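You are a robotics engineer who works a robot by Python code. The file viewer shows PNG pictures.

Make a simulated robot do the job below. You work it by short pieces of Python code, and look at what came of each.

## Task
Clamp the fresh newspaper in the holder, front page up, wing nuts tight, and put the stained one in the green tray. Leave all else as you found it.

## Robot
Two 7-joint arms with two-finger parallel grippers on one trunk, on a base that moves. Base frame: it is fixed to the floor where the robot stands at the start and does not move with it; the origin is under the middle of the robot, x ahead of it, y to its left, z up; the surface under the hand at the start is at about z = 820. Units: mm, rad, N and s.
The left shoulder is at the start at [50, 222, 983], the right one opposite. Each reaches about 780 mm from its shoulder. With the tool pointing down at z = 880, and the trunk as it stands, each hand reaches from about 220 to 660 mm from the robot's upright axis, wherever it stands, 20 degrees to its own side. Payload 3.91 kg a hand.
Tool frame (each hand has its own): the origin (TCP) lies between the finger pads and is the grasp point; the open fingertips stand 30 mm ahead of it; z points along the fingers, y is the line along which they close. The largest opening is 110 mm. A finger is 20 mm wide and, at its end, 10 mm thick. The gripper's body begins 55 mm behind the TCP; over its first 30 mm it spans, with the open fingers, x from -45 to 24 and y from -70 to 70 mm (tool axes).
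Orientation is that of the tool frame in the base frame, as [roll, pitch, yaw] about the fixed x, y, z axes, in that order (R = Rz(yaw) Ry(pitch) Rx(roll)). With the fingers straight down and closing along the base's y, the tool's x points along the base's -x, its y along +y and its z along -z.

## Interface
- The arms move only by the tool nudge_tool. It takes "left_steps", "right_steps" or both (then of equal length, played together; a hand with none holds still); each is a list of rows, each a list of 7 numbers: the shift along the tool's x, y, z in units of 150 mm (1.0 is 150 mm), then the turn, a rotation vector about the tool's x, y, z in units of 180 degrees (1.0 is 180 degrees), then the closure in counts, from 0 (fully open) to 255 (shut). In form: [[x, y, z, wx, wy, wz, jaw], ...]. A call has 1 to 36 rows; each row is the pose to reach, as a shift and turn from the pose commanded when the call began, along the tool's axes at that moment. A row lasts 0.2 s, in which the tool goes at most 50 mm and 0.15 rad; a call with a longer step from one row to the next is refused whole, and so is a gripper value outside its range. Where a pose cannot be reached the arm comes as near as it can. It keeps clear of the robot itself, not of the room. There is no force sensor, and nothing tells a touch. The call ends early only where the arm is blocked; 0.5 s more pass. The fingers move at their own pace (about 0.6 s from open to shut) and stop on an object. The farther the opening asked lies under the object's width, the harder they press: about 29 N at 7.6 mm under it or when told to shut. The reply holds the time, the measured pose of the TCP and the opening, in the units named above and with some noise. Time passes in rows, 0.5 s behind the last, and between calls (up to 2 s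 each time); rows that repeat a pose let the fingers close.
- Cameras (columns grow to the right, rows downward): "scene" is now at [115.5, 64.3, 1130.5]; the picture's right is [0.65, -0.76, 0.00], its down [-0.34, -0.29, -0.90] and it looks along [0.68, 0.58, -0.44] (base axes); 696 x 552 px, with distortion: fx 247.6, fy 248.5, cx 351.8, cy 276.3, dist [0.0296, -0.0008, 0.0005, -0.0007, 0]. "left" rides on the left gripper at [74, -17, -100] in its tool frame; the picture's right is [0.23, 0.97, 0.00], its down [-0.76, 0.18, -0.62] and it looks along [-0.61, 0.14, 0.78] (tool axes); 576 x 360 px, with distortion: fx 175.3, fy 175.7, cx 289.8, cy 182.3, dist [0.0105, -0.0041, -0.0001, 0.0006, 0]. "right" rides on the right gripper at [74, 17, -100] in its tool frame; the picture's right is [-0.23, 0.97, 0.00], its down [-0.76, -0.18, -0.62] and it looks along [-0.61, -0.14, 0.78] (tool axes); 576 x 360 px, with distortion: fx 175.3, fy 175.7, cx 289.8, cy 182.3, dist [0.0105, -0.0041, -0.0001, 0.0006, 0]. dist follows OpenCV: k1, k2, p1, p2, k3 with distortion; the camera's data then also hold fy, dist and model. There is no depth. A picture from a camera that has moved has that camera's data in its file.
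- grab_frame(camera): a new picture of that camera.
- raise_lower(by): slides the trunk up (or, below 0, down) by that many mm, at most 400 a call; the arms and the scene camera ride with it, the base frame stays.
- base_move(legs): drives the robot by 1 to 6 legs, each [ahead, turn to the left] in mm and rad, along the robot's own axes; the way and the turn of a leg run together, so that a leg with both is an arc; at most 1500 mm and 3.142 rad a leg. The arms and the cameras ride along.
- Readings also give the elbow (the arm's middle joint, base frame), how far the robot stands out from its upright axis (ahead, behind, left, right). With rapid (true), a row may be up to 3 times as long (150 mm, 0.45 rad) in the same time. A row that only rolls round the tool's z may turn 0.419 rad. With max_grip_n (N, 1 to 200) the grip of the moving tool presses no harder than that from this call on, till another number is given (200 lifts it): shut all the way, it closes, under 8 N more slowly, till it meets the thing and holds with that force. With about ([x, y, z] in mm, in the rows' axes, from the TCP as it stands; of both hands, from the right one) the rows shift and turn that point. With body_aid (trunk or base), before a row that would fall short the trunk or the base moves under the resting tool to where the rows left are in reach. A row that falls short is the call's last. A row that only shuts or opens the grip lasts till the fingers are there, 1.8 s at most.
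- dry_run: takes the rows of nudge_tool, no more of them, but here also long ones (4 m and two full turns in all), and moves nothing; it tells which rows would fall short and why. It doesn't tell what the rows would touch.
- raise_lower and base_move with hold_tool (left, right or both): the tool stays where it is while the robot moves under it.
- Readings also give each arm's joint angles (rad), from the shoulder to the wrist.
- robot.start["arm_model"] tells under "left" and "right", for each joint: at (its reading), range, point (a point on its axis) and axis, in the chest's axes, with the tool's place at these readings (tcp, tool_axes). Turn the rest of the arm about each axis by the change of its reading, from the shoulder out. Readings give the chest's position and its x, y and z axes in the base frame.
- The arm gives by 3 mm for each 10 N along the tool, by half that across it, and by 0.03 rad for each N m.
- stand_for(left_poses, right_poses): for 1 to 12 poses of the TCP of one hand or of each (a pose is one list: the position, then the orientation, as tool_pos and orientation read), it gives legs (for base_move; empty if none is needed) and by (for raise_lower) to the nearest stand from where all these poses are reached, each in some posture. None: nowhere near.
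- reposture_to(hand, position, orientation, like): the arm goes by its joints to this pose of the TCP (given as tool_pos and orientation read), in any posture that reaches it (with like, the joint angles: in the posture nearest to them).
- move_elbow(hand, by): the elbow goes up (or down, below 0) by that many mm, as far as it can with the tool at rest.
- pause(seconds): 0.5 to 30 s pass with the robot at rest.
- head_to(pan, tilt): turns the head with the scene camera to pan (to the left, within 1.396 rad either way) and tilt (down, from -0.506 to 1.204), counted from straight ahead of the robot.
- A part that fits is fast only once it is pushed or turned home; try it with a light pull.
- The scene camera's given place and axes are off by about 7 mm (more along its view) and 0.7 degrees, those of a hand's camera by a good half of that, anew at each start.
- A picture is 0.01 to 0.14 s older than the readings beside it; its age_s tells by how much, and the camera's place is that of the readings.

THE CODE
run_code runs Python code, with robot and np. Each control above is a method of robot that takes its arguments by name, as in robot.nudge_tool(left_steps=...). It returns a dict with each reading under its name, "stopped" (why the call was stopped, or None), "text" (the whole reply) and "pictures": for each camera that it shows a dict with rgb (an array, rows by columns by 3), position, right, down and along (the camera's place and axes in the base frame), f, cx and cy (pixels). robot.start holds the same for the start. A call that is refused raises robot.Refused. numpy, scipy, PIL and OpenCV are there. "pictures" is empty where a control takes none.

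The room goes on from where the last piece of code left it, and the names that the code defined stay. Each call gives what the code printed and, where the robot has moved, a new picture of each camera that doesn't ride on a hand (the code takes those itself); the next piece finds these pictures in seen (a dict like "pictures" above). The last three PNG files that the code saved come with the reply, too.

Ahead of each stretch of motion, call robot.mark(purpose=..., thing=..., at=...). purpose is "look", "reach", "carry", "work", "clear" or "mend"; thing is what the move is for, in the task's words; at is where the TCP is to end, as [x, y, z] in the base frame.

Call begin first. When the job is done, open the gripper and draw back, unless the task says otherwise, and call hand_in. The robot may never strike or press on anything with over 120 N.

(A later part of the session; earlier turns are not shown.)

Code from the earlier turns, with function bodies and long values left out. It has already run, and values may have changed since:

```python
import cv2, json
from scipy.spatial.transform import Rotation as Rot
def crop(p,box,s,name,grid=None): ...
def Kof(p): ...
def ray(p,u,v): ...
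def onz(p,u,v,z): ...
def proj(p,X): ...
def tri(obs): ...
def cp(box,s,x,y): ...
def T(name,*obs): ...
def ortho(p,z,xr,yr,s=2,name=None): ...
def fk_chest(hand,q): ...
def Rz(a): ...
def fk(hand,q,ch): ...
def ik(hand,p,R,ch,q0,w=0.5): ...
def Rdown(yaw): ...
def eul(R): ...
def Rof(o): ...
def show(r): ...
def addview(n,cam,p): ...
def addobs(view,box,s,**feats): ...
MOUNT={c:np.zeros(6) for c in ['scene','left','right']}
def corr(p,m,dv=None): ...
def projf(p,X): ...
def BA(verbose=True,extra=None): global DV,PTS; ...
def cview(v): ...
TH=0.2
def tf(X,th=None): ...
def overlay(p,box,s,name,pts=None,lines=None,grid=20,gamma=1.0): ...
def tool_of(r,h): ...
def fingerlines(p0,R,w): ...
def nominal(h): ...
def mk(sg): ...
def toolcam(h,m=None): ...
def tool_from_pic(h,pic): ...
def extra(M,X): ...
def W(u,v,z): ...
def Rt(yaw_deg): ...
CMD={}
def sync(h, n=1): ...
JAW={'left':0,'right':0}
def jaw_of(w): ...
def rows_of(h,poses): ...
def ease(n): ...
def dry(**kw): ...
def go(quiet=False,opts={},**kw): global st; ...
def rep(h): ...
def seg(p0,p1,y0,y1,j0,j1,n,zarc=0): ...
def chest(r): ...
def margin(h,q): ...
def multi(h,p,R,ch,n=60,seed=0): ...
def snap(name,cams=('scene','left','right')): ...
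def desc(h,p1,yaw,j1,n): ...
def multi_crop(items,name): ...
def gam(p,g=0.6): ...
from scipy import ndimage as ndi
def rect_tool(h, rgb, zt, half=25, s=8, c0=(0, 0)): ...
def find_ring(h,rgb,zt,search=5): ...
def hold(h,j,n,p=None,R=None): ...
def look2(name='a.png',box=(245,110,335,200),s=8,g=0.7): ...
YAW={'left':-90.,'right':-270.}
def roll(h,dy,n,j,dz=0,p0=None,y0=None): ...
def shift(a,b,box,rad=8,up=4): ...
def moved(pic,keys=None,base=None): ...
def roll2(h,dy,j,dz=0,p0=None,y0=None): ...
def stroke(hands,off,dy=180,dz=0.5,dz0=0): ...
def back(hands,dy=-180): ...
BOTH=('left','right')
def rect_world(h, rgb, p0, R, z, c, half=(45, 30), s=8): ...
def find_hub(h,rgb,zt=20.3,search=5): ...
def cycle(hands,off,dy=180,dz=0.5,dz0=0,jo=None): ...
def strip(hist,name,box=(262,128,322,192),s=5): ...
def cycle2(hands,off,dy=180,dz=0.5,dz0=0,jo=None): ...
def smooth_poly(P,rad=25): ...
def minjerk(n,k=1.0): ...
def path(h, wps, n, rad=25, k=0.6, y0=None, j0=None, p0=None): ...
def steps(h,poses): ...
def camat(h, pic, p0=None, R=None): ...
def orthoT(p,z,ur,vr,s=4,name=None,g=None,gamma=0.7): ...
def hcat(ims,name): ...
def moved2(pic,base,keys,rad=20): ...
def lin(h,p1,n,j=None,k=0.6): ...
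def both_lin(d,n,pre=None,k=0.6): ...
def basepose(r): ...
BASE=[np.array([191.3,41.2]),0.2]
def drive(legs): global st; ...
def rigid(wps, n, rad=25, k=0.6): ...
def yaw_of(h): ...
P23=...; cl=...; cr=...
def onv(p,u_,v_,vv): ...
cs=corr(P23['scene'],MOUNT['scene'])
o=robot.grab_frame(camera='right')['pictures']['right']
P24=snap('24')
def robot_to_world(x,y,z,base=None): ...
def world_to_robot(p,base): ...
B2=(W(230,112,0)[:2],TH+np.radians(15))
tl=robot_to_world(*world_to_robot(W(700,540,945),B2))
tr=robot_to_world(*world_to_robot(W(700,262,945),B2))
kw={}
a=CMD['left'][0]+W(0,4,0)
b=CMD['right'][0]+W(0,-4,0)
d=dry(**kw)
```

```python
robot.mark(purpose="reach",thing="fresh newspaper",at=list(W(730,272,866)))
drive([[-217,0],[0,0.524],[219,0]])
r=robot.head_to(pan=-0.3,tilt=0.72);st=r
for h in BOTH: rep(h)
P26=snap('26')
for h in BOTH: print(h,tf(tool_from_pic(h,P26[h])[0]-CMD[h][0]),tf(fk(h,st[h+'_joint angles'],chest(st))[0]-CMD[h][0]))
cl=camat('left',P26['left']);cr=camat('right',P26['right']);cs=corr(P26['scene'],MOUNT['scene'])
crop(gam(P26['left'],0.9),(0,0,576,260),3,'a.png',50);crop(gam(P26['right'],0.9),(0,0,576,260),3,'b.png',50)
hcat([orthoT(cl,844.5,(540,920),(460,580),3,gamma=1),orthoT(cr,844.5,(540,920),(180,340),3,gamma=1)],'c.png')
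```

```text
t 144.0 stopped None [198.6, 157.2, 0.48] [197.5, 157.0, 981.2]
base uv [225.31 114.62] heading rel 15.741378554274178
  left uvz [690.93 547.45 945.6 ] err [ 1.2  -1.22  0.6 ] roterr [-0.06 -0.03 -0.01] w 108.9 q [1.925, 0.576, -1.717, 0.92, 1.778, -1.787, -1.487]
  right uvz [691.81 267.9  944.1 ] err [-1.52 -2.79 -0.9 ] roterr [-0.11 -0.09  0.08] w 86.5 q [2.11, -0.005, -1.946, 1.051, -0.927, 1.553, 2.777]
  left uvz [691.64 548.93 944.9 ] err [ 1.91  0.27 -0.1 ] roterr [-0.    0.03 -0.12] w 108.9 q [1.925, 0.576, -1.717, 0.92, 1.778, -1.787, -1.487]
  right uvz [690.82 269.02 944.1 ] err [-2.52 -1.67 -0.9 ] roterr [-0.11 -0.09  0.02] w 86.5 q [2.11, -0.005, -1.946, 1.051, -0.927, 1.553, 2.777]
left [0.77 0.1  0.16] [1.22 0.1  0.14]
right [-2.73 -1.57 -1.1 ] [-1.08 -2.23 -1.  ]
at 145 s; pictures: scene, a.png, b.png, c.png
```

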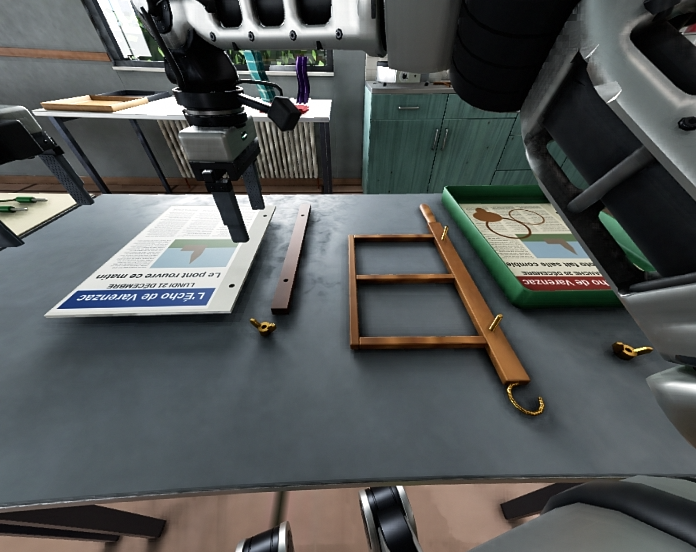

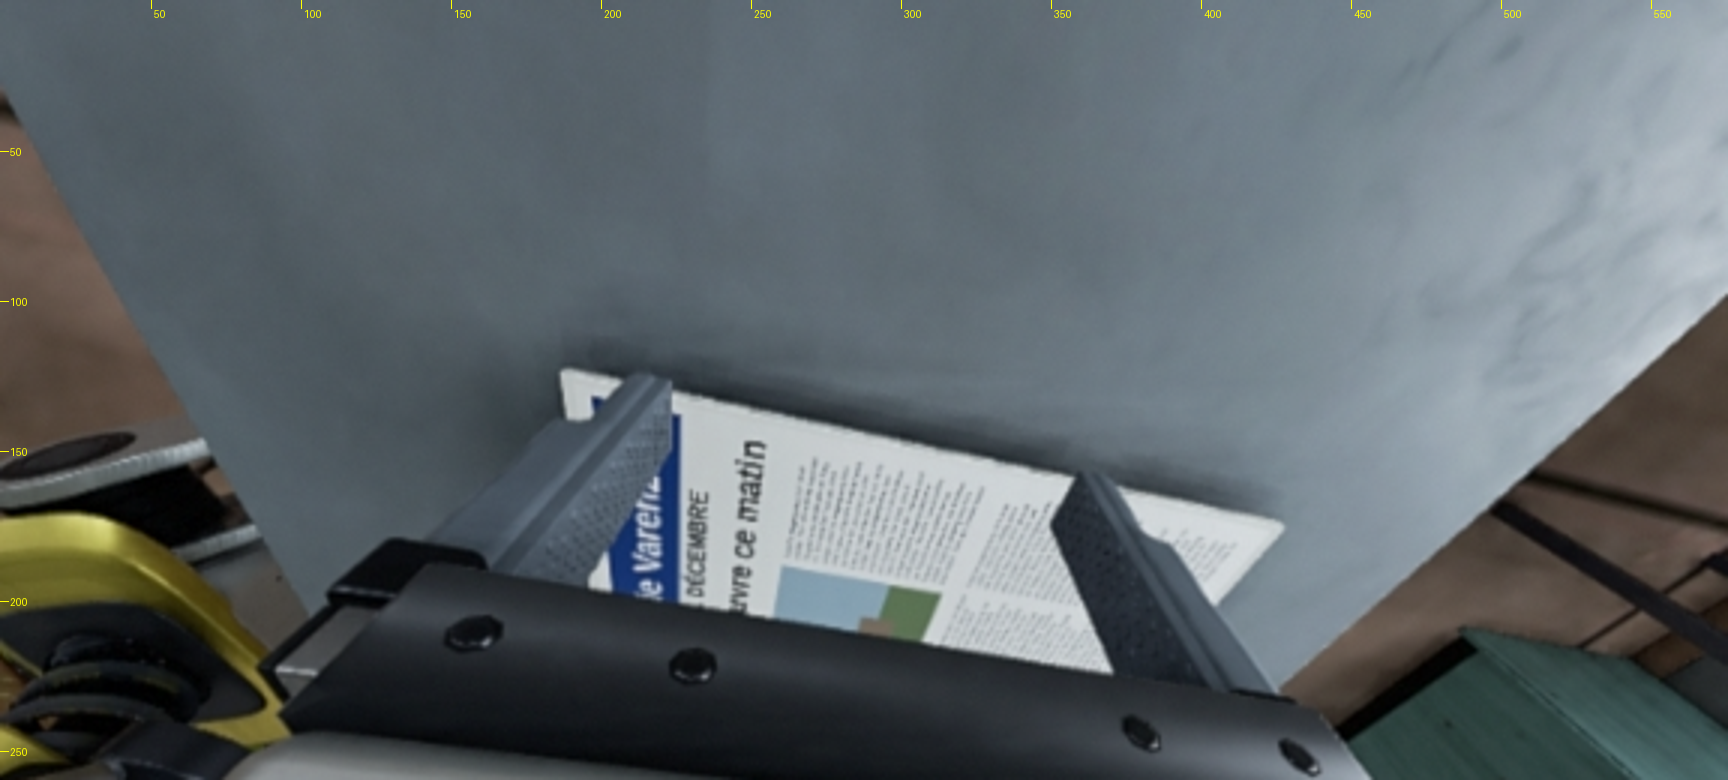

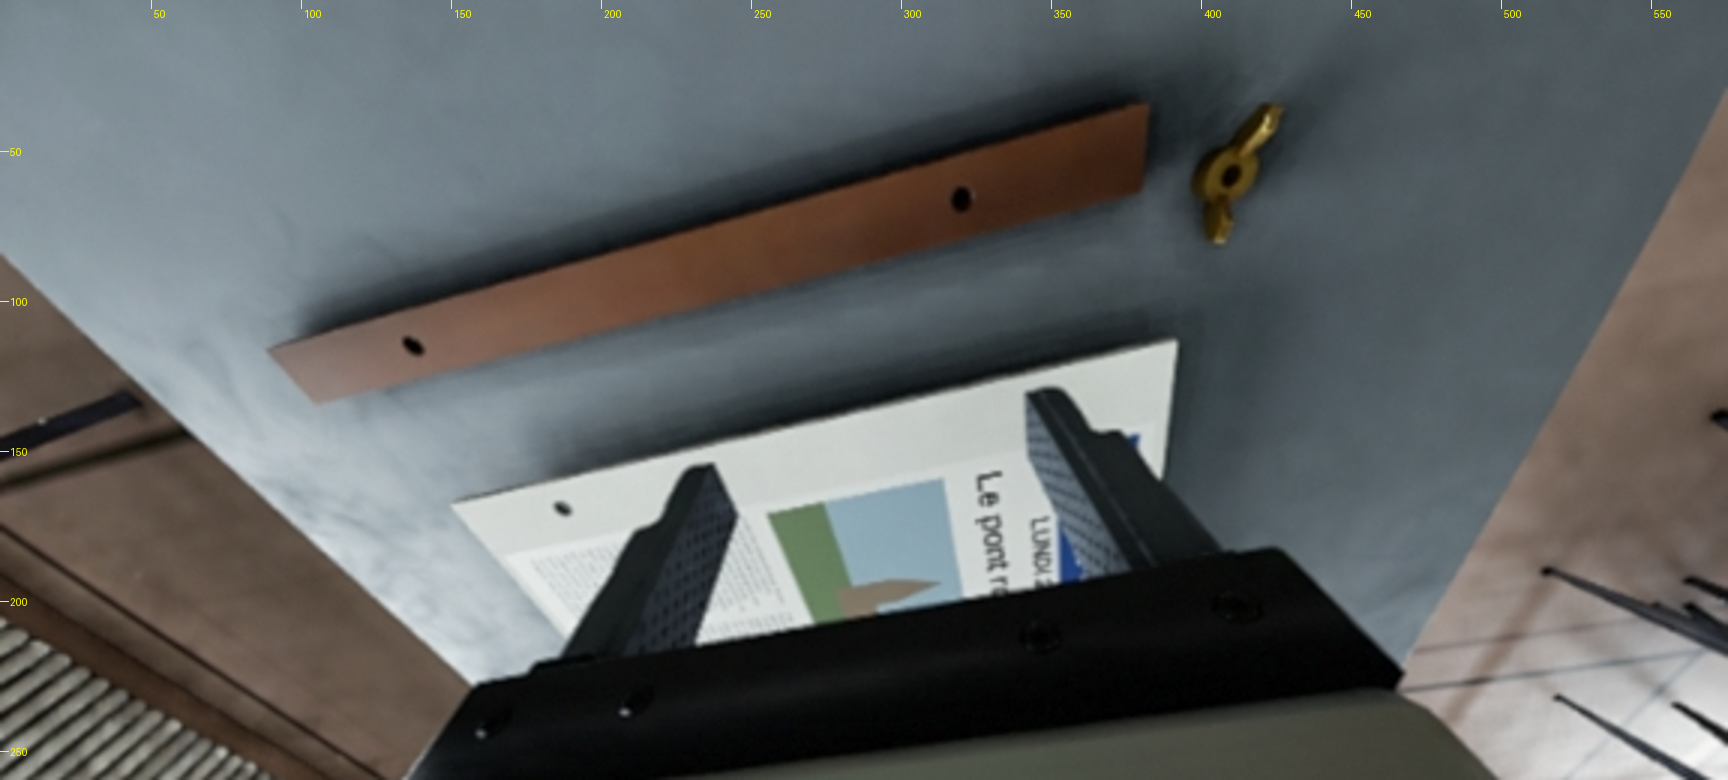

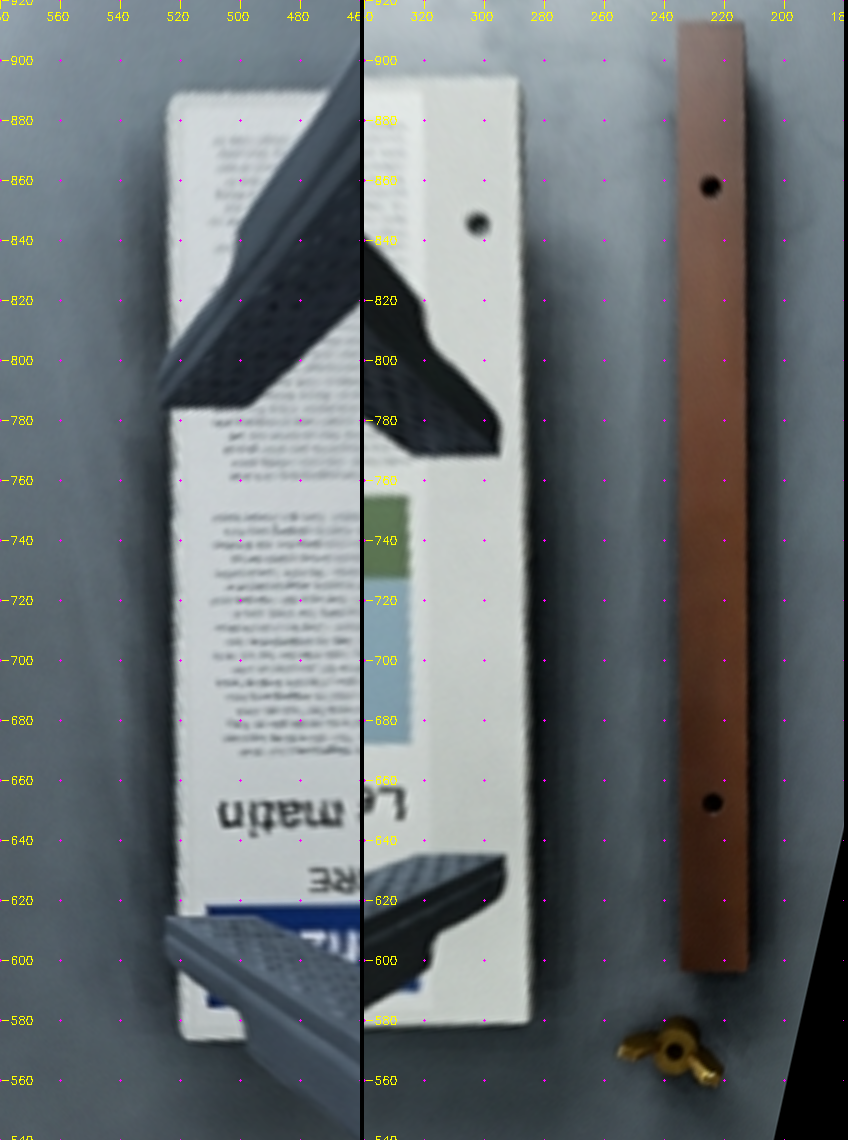

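```python
CMD['left'][0]=CMD['left'][0]+W(1.1,-0.2,0);CMD['right'][0]=CMD['right'][0]+W(-2.0,-1.9,-0.5)
for h in BOTH: YAW[h]=yaw_of(h)
print(YAW)
JR=jaw_of(86);JLw=jaw_of(100)
pl=path('left',[(W(732,536,900),-89.33,JLw),(W(732,535.5,861.5),-89.33,JLw)],10,rad=[20])
pr=path('right',[(W(734.5,270,900),-269.33,JR),(W(734.5,270.5,861.5),-269.33,JR)],10,rad=[20])
d=dry(left=pl,right=pr)
if 'every row' in d['text']:
    go(left=pl,right=pr);YAW.update(left=-89.33,right=-269.33)
    P27=snap('27')
    cl=camat('left',P27['left']);cr=camat('right',P27['right'])
    hcat([orthoT(cl,844.5,(560,910),(480,560),4,gamma=1),orthoT(cr,844.5,(560,910),(245,325),4,gamma=1)],'c.png')
    crop(gam(P27['left'],0.9),(0,0,576,260),3,'a.png',50);crop(gam(P27['right'],0.9),(0,0,576,260),3,'b.png',50)
```

```text
{'left': np.float64(-89.23349542906682), 'right': np.float64(-269.2334954290668)}
every row is in reach
t 147.8 stopped None
  left uvz [732.03 535.75 864.  ] err [0.03 0.25 2.5 ] roterr [-0.12  0.09  0.09] w 100.2 q [1.745, 0.449, -1.703, 0.754, 1.721, -1.649, -1.531]
  right uvz [734.49 270.06 860.9 ] err [-0.01 -0.44 -0.6 ] roterr [-0.11 -0.09  0.18] w 86.5 q [1.93, -0.035, -2.019, 0.937, -1.011, 1.443, 2.686]
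at 148 s; pictures: scene, c.png, a.png, b.png
```

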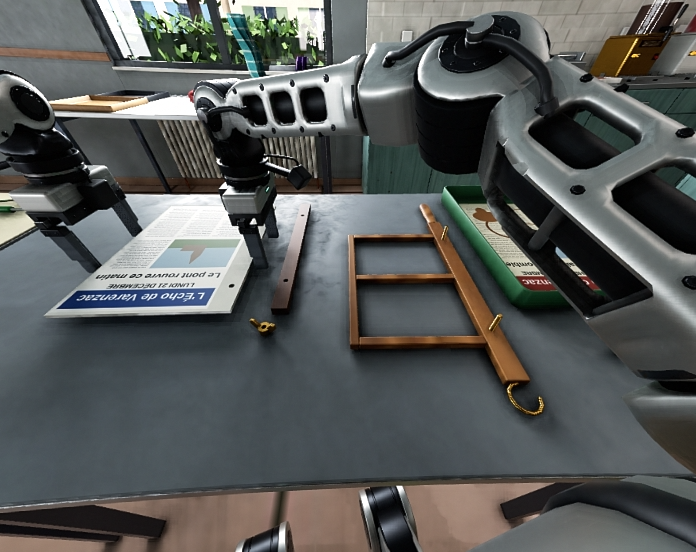

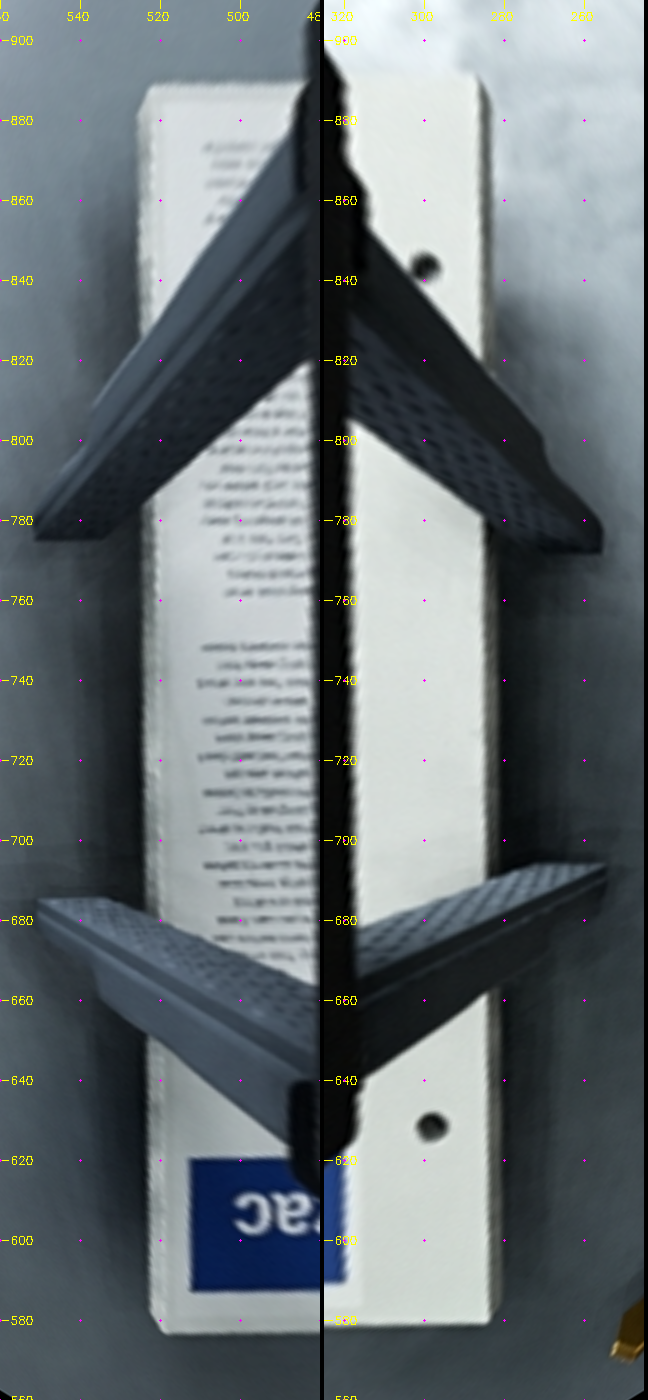

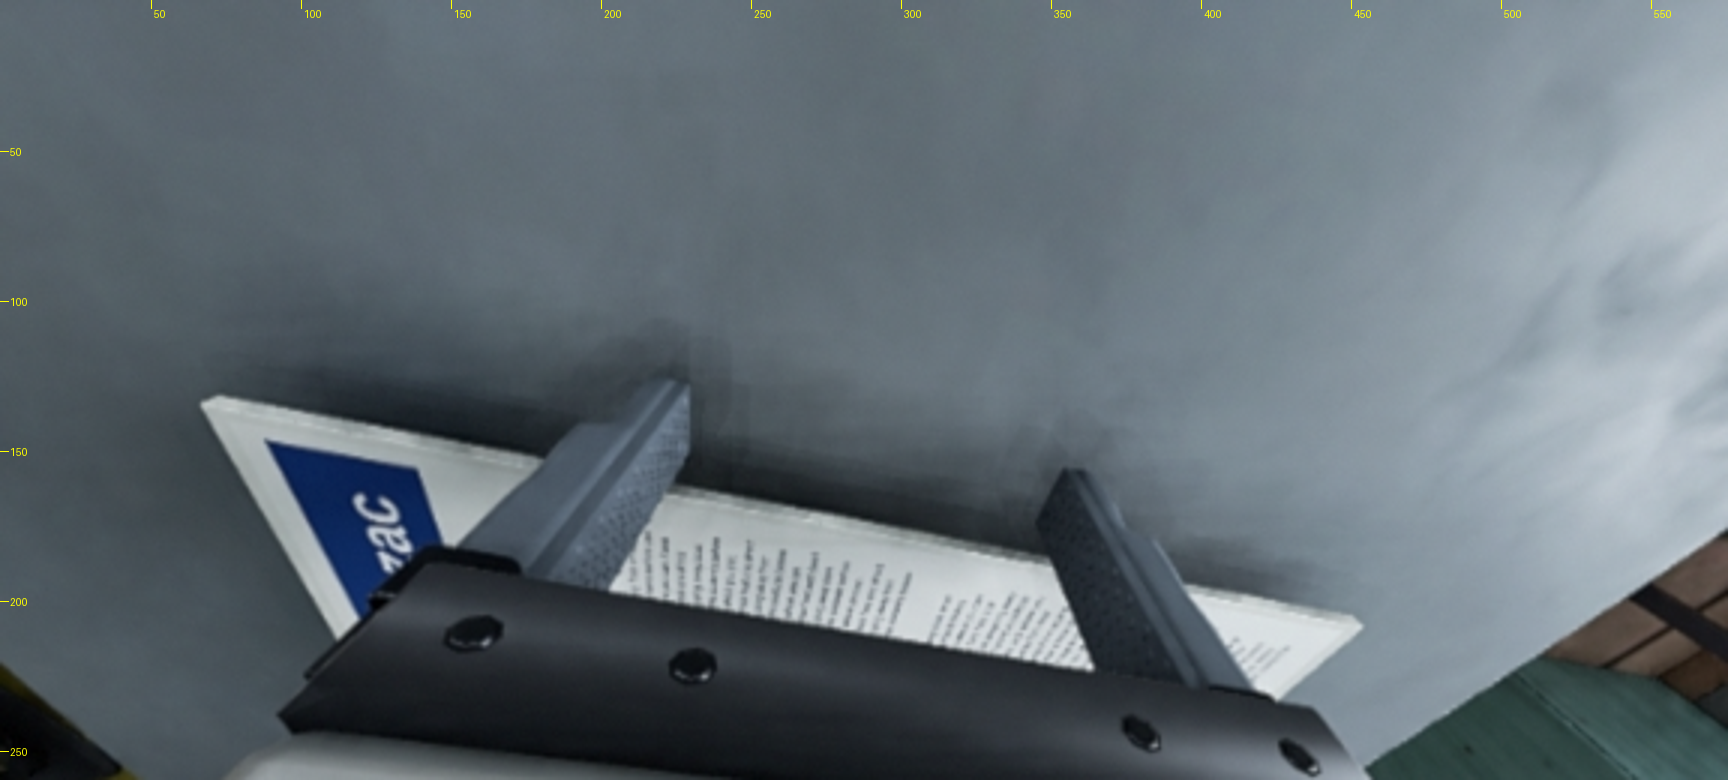

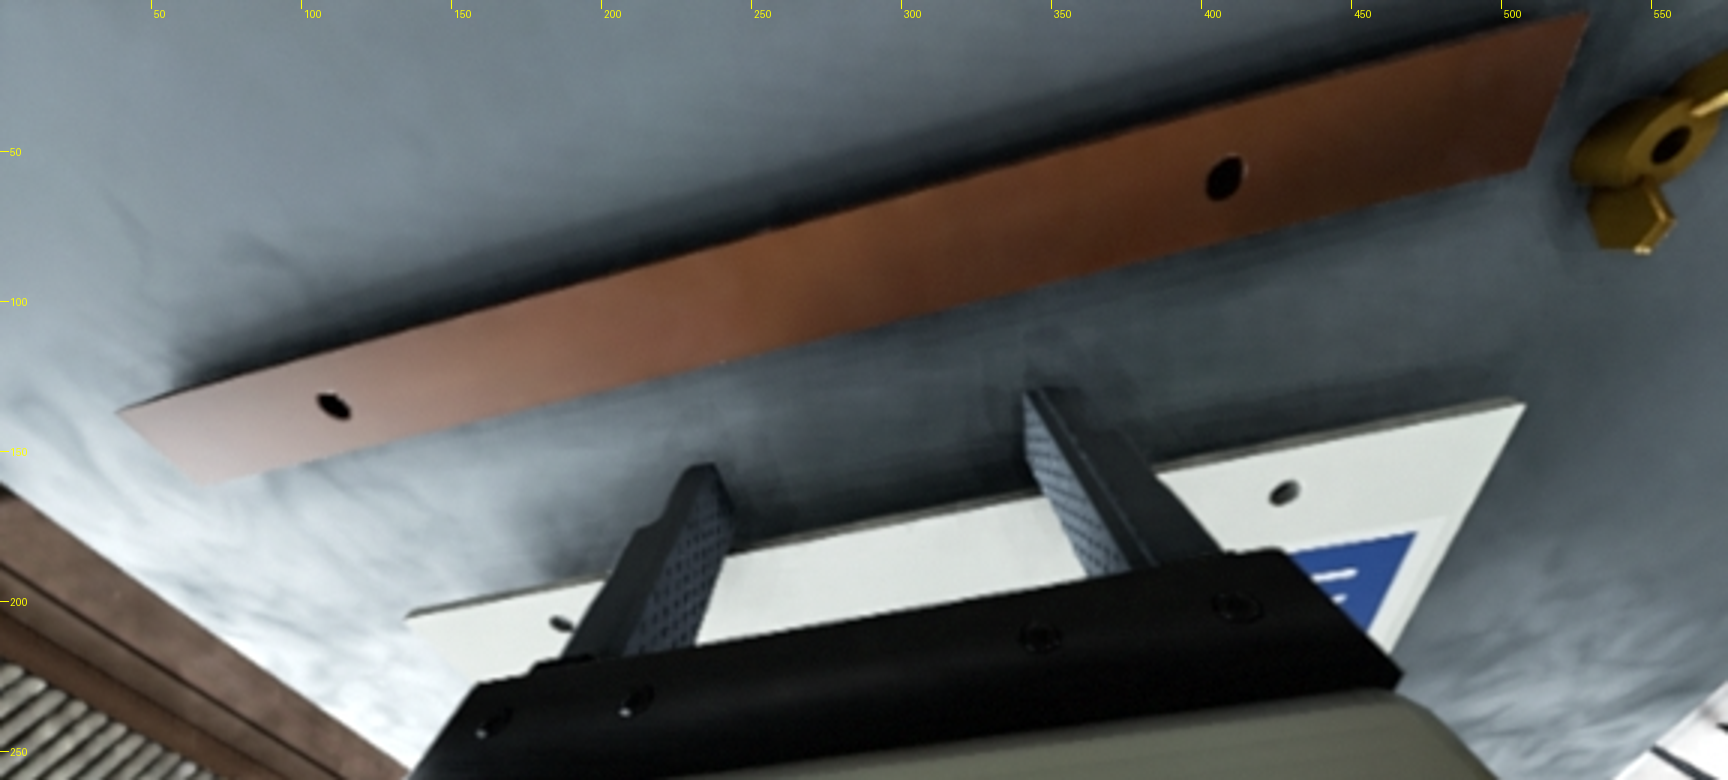

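```python
def blob(rgb,uv,r=7,dark=True):
    u0,v0=int(round(uv[0])),int(round(uv[1]))
    g=rgb[v0-r:v0+r+1,u0-r:u0+r+1].astype(float).sum(2)
    G=cv2.resize(g,None,fx=6,fy=6,interpolation=cv2.INTER_CUBIC)
    bg=np.median(G);lo=G.min();m=G<bg-(bg-lo)*0.3
    lab,n=ndi.label(m);c=G.shape[0]//2
    cs_=ndi.center_of_mass(m,lab,range(1,n+1));sz=ndi.sum(m,lab,range(1,n+1))
    k=min([i for i in range(n) if sz[i]>40],key=lambda i:np.hypot(cs_[i][0]-c,cs_[i][1]-c))
    y,x=cs_[k];return np.array([u0-r+(x+.5)/6-.5,v0-r+(y+.5)/6-.5])
c26=camat('right',P26['right'],W(691.3,268.8,944.5),Rt(-269.23))
f={}
for nm,a,b in (('barnear',(961,199),(1224,178)),('barfar',(413,346),(334,406)),('paperfar',(563,508),(561,624))):
    ua=blob(P26['right']['rgb'],np.array(a)/3-.5,r=7);ub=blob(P27['right']['rgb'],np.array(b)/3-.5,r=9 if nm!='paperfar' else 5)
    X,e=tri([(c26,*ua),(cr,*ub)]);print(nm,tf(X),e,'on832.5',tf(onz(c26,*ua,832.5)),tf(onz(cr,*ub,832.5)));f[nm]=X
hn=blob(P27['right']['rgb'],np.array((1284,493))/3-.5,r=8);hf=ub
for z in (842,843,844,845): print(z,tf(onz(cr,*hn,z)),tf(onz(cr,*hf,z)),np.linalg.norm(onz(cr,*hn,z)-onz(cr,*hf,z)),'len',np.linalg.norm(onz(cr,1527/3-.5,404/3-.5,z)-onz(cr,405/3-.5,618/3-.5,z)),np.linalg.norm(onz(c26,1178/3-.5,340/3-.5,z)-onz(c26,452/3-.5,503/3-.5,z)))
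cs=corr(P26['scene'],MOUNT['scene'])
crop(gam(P26['scene']),(405,195,545,425),6,'a.png',10)
crop(gam(P26['scene']),(215,195,325,345),9,'b.png',10)
```

```text
barnear [648.87 224.13 830.45] [0.4, 0.4] on832.5 [649.06 223.5  832.5 ] [649.98 224.14 832.5 ]
barfar [864.93 223.93 833.8 ] [0.1, 0.1] on832.5 [866.12 224.03 832.5 ] [866.38 224.23 832.5 ]
paperfar [840.58 298.75 847.12] [0.2, 0.2] on832.5 [852.99 306.04 832.5 ] [855.71 311.19 832.5 ]
842 [626.48 300.04 842.  ] [845.71 303.13 842.  ] 219.25465345790613 len 317.2035506100616 316.676882542624
843 [627.23 299.22 843.  ] [844.66 302.28 843.  ] 217.44307095212935 len 314.58266939275234 315.12476819106143
844 [627.99 298.39 844.  ] [843.6  301.43 844.  ] 215.63148844635262 len 311.96178817544325 313.57265383949886
845 [628.75 297.57 845.  ] [842.55 300.58 845.  ] 213.81990594057598 len 309.34090695813416 312.02053948793633
at 148 s; pictures: a.png, b.png
```

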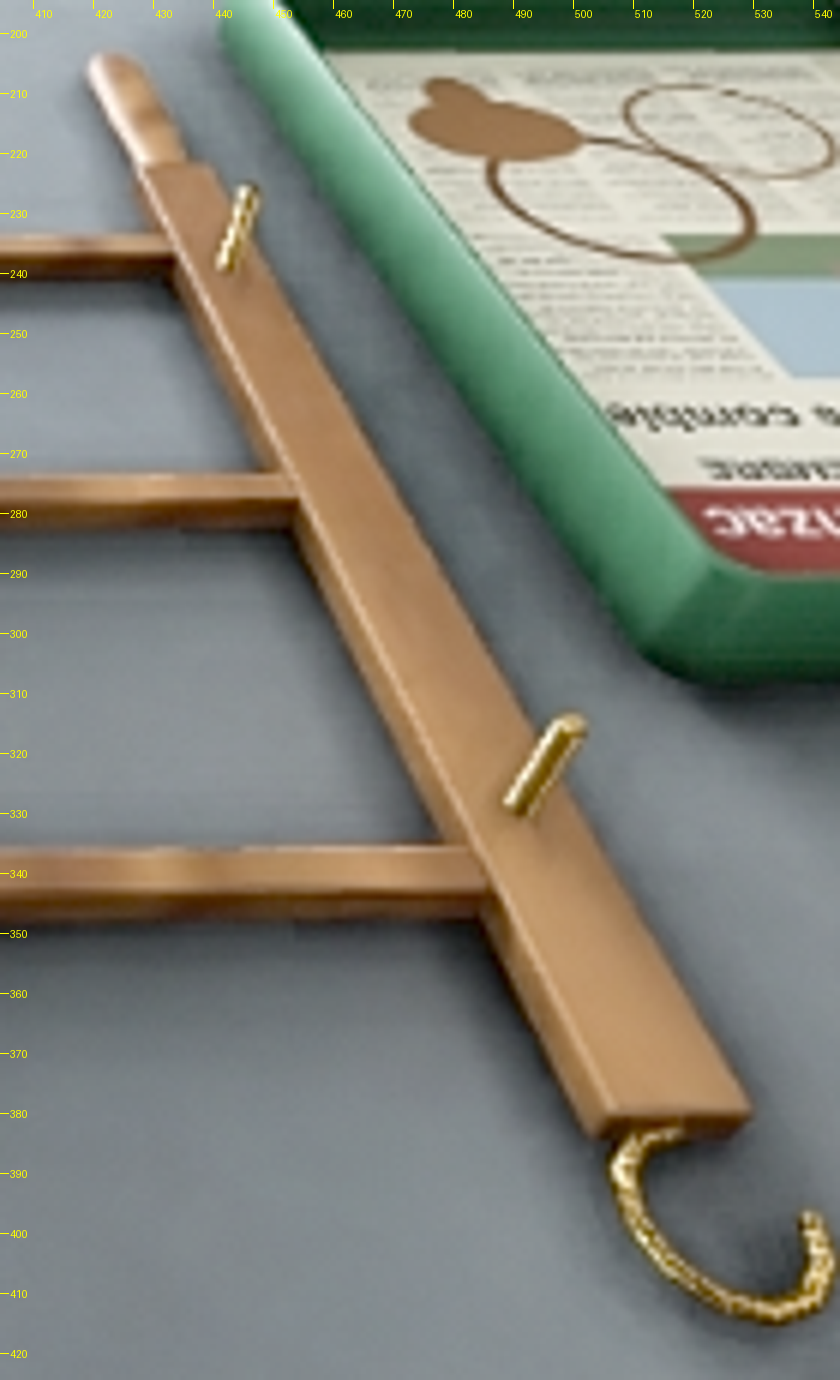

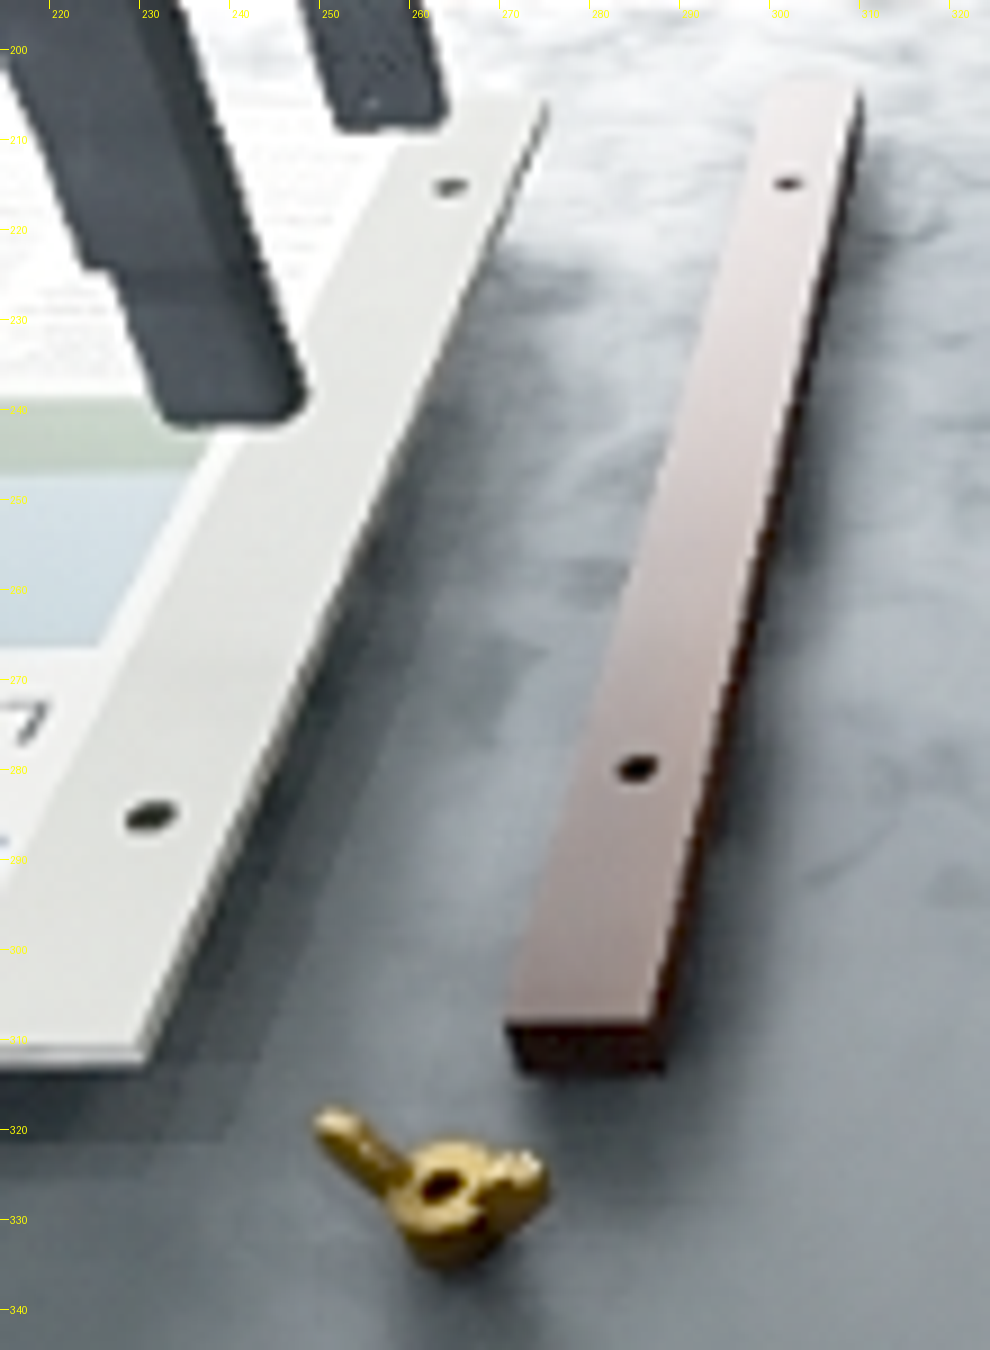

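```python
s1=onz(cs,*cp((405,195),6,571,724),861);s2=onz(cs,*cp((405,195),6,247,193),861)
print('stud tips',tf(s1),tf(s2),'bases',tf(onz(cs,*cp((405,195),6,517,806),831.5)),tf(onz(cs,*cp((405,195),6,227,264),831.5)))
print('scene check: paper holes',tf(onz(cs,*cp((215,195),9,150,817),842.7)),tf(onz(cs,*cp((215,195),9,450,187),842.7)))
robot.mark(purpose="carry",thing="fresh newspaper",at=list(W(660,-98,906)))
a=W(732.1,525,861);b=W(734.4,280.2,861.5)
kw=dict(left=lin('left',a,5),right=lin('right',b,5))
for h,p in (('left',a),('right',b)):
    kw[h]+=[(p,CMD[h][1],JAW[h])]+[(p+np.array([0,0,44*t]),CMD[h][1],JAW[h]) for t in minjerk(8)]
go(**kw)
P28=snap('28')
cl=camat('left',P28['left']);cr=camat('right',P28['right'])
hcat([orthoT(cl,886.7,(560,910),(480,560),4,gamma=1),orthoT(cr,886.7,(560,910),(245,325),4,gamma=1)],'c.png')
crop(gam(P28['scene'],0.9),(0,150,330,360),4,'a.png',50)
```

```text
stud tips [548.39 -71.43 861.  ] [763.76 -69.04 861.  ] bases [549.14 -71.6  831.5 ] [768.11 -71.43 831.5 ]
scene check: paper holes [627.1  297.06 842.7 ] [846.07 299.04 842.7 ]
t 150.9 stopped None
  left uvz [730.43 531.38 905.6 ] err [-1.67  6.38  0.6 ] roterr [0.68 0.16 0.66] w 100.2 q [1.817, 0.421, -1.705, 0.723, 1.733, -1.719, -1.527]
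  right uvz [736.35 276.72 905.1 ] err [ 1.95 -3.48 -0.4 ] roterr [-0.97 -0.05  0.58] w 86.6 q [1.97, -0.093, -1.988, 0.806, -0.984, 1.56, 2.63]
at 151 s; pictures: scene, c.png, a.png
```

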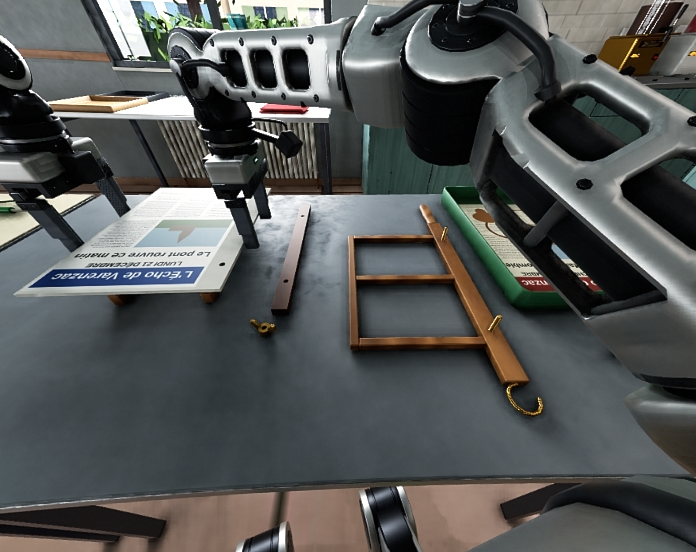

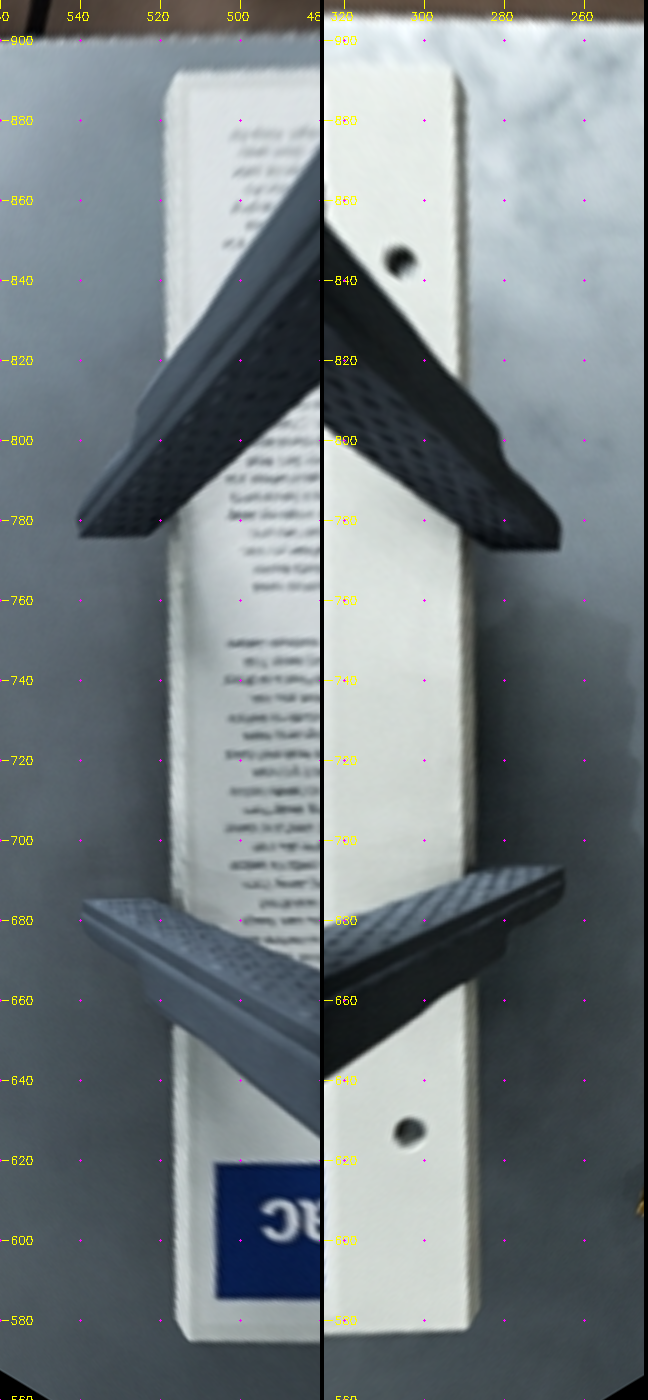

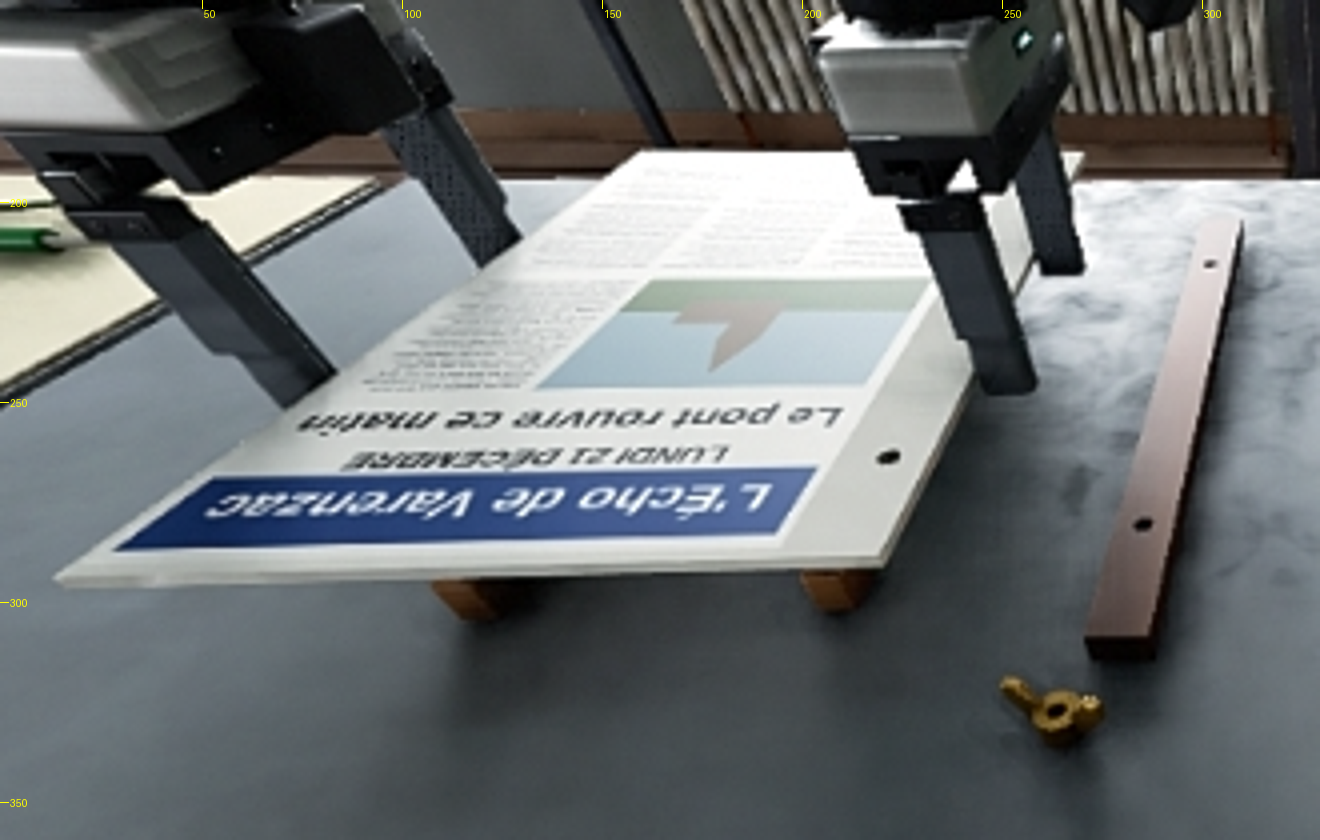

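```python
kw=rigid([(W(700,230,914),-0.5),(W(656,29.7,911.5),-1.1)],28,rad=[120],k=0.5)
print([steps(h,kw[h]) for h in BOTH])
d=dry(**kw)
if 'every row' in d['text']:
    go(**kw)
    for h in BOTH: YAW[h]=yaw_of(h)
    P29=snap('29')
    print({h:tf(CMD[h][0]) for h in BOTH},YAW)
    cl=camat('left',P29['left']);cr=camat('right',P29['right'])
    zt=CMD['right'][0][2]-18.8
    hcat([orthoT(cl,zt,(480,840),(110,190),4,gamma=1),orthoT(cr,zt,(480,840),(-125,-45),4,gamma=1),orthoT(cr,861,(480,840),(-110,-40),4,gamma=1),orthoT(cr,831.5,(480,840),(-110,-40),4,gamma=1)],'c.png')
    crop(gam(P29['right'],0.9),(0,0,576,260),3,'b.png',50)
```

```text
[(np.float64(20.9), 0.001), (np.float64(20.9), 0.001)]
every row is in reach
t 156.8 stopped None
  left uvz [657.93 157.12 910.1 ] err [ 0.73  5.02 -1.15] roterr [ 1.2  -0.04  0.33] w 100.3 q [1.906, -0.037, -1.62, 1.257, 1.897, -1.635, -0.557]
  right uvz [657.12 -95.04 911.7 ] err [ 2.32 -2.34 -0.05] roterr [-1.2  -0.26  0.19] w 86.5 q [2.463, 1.213, -2.187, 2.03, -1.227, 1.674, 2.587]
{'left': array([657.2 , 152.1 , 911.25]), 'right': array([654.8 , -92.7 , 911.75])} {'left': np.float64(-90.42999999999999), 'right': np.float64(-270.42999999999995)}
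at 157 s; pictures: scene, c.png, b.png
```

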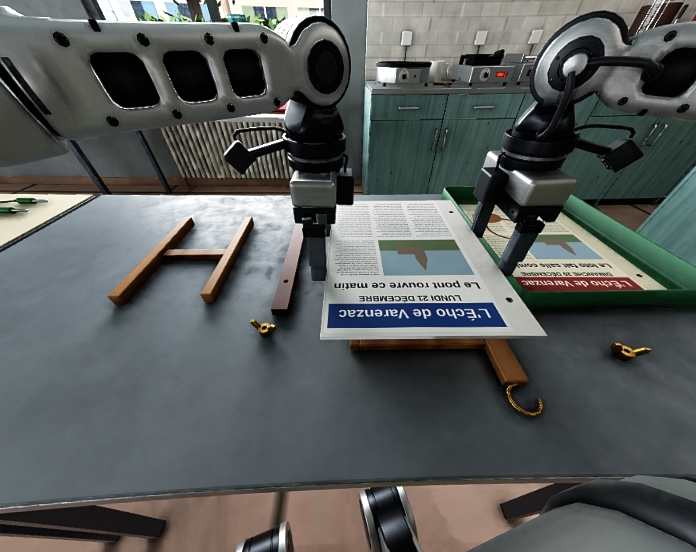

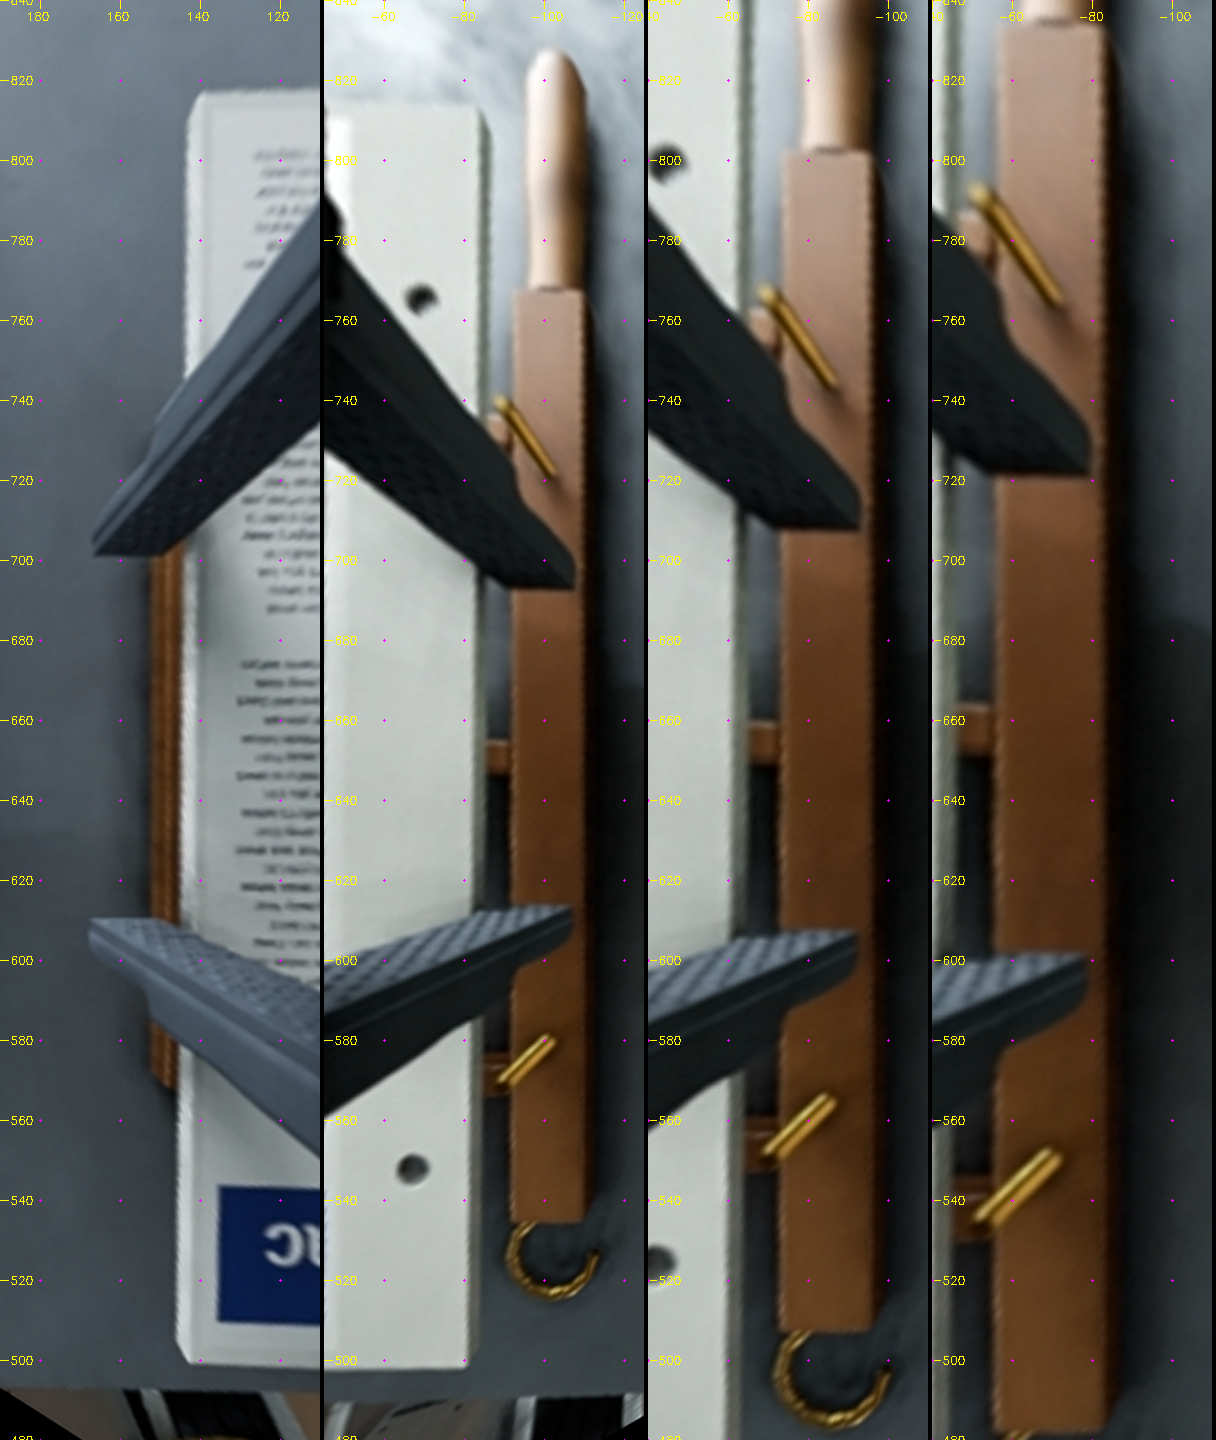

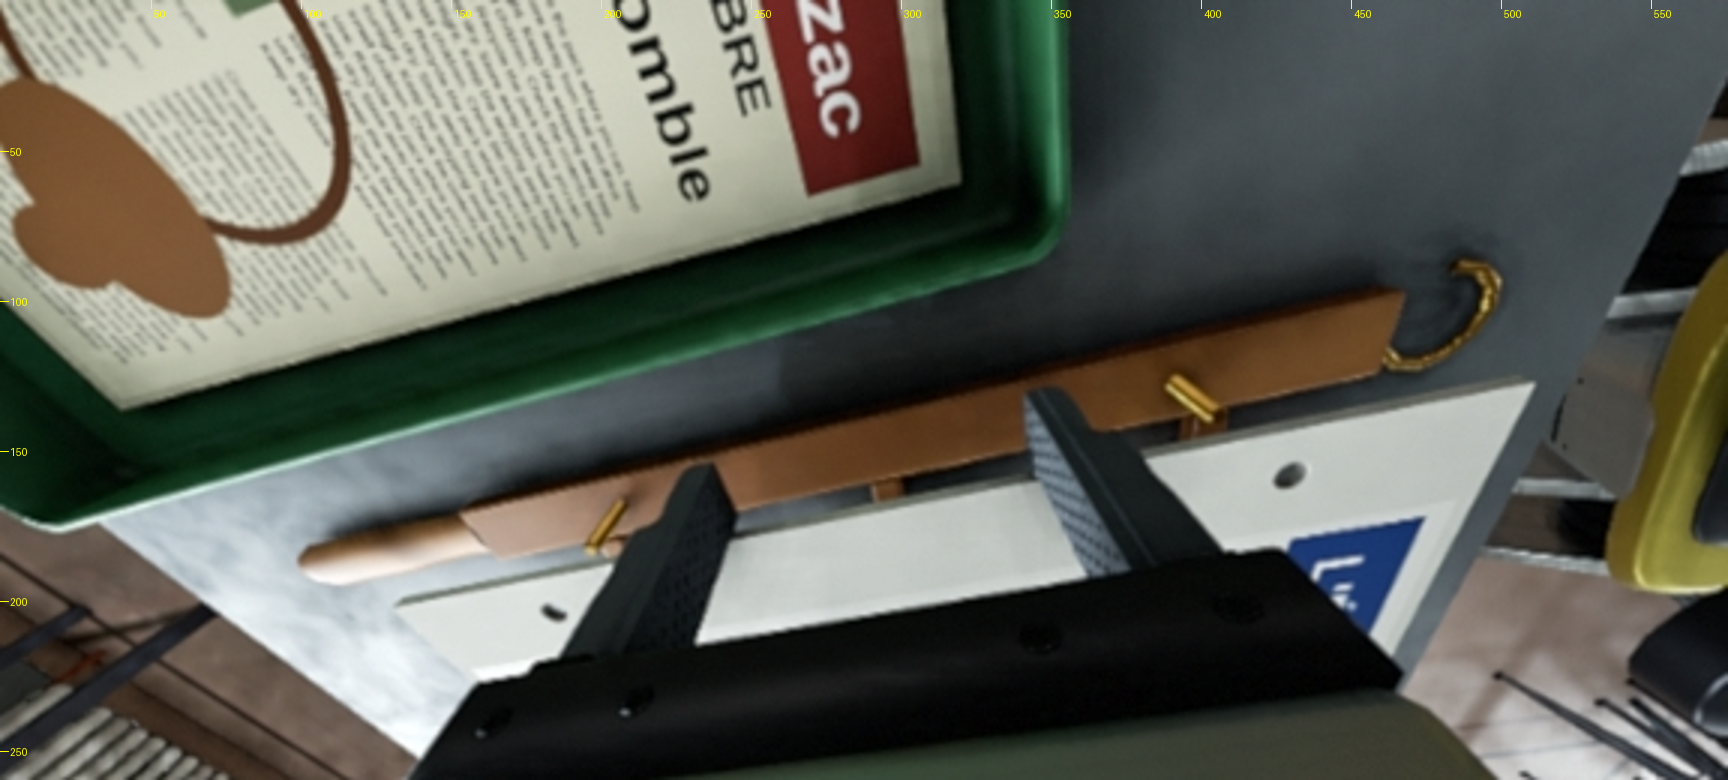

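```python
multi_crop([(gam(P29['right'],0.8),(175,158,220,212),12),(gam(P29['right'],0.8),(380,115,440,170),12)],'a.png')
def realcam(h,pic):
    # position: mean of readings; orientation: mean of reading and picture
    p1,R1=tool_from_pic(h,pic);p2,R2=tool_of(st,h)
    R=Rot.from_matrix([R1,R2]).mean().as_matrix()
    return camat(h,pic,(p1+p2)/2,R)
cr=realcam('right',P29['right'])
print(np.degrees(tf(Rot.from_matrix(tool_from_pic('right',P29['right'])[1]@CMD['right'][1].T).as_rotvec())))
hn=blob(P29['right']['rgb'],np.array((1290,474))/3-.5,r=8);hf=blob(P29['right']['rgb'],np.array((554,612))/3-.5,r=5);print(hn,hf)
def pair(c,a,b,D=218):
    zs=np.linspace(800,930,261);d=[np.linalg.norm(onz(c,*a,z)-onz(c,*b,z)) for z in zs];z=np.interp(-D,-np.array(d),zs)
    return tf(onz(c,*a,z)),tf(onz(c,*b,z))
print('holes',pair(cr,hn,hf))
```

```text
[-1.21 -0.02  0.2 ]
[429.3  158.29] [184.07 204.07]
holes (array([549.46, -69.84, 892.51]), array([767.46, -70.61, 892.51]))
at 157 s; pictures: a.png
```

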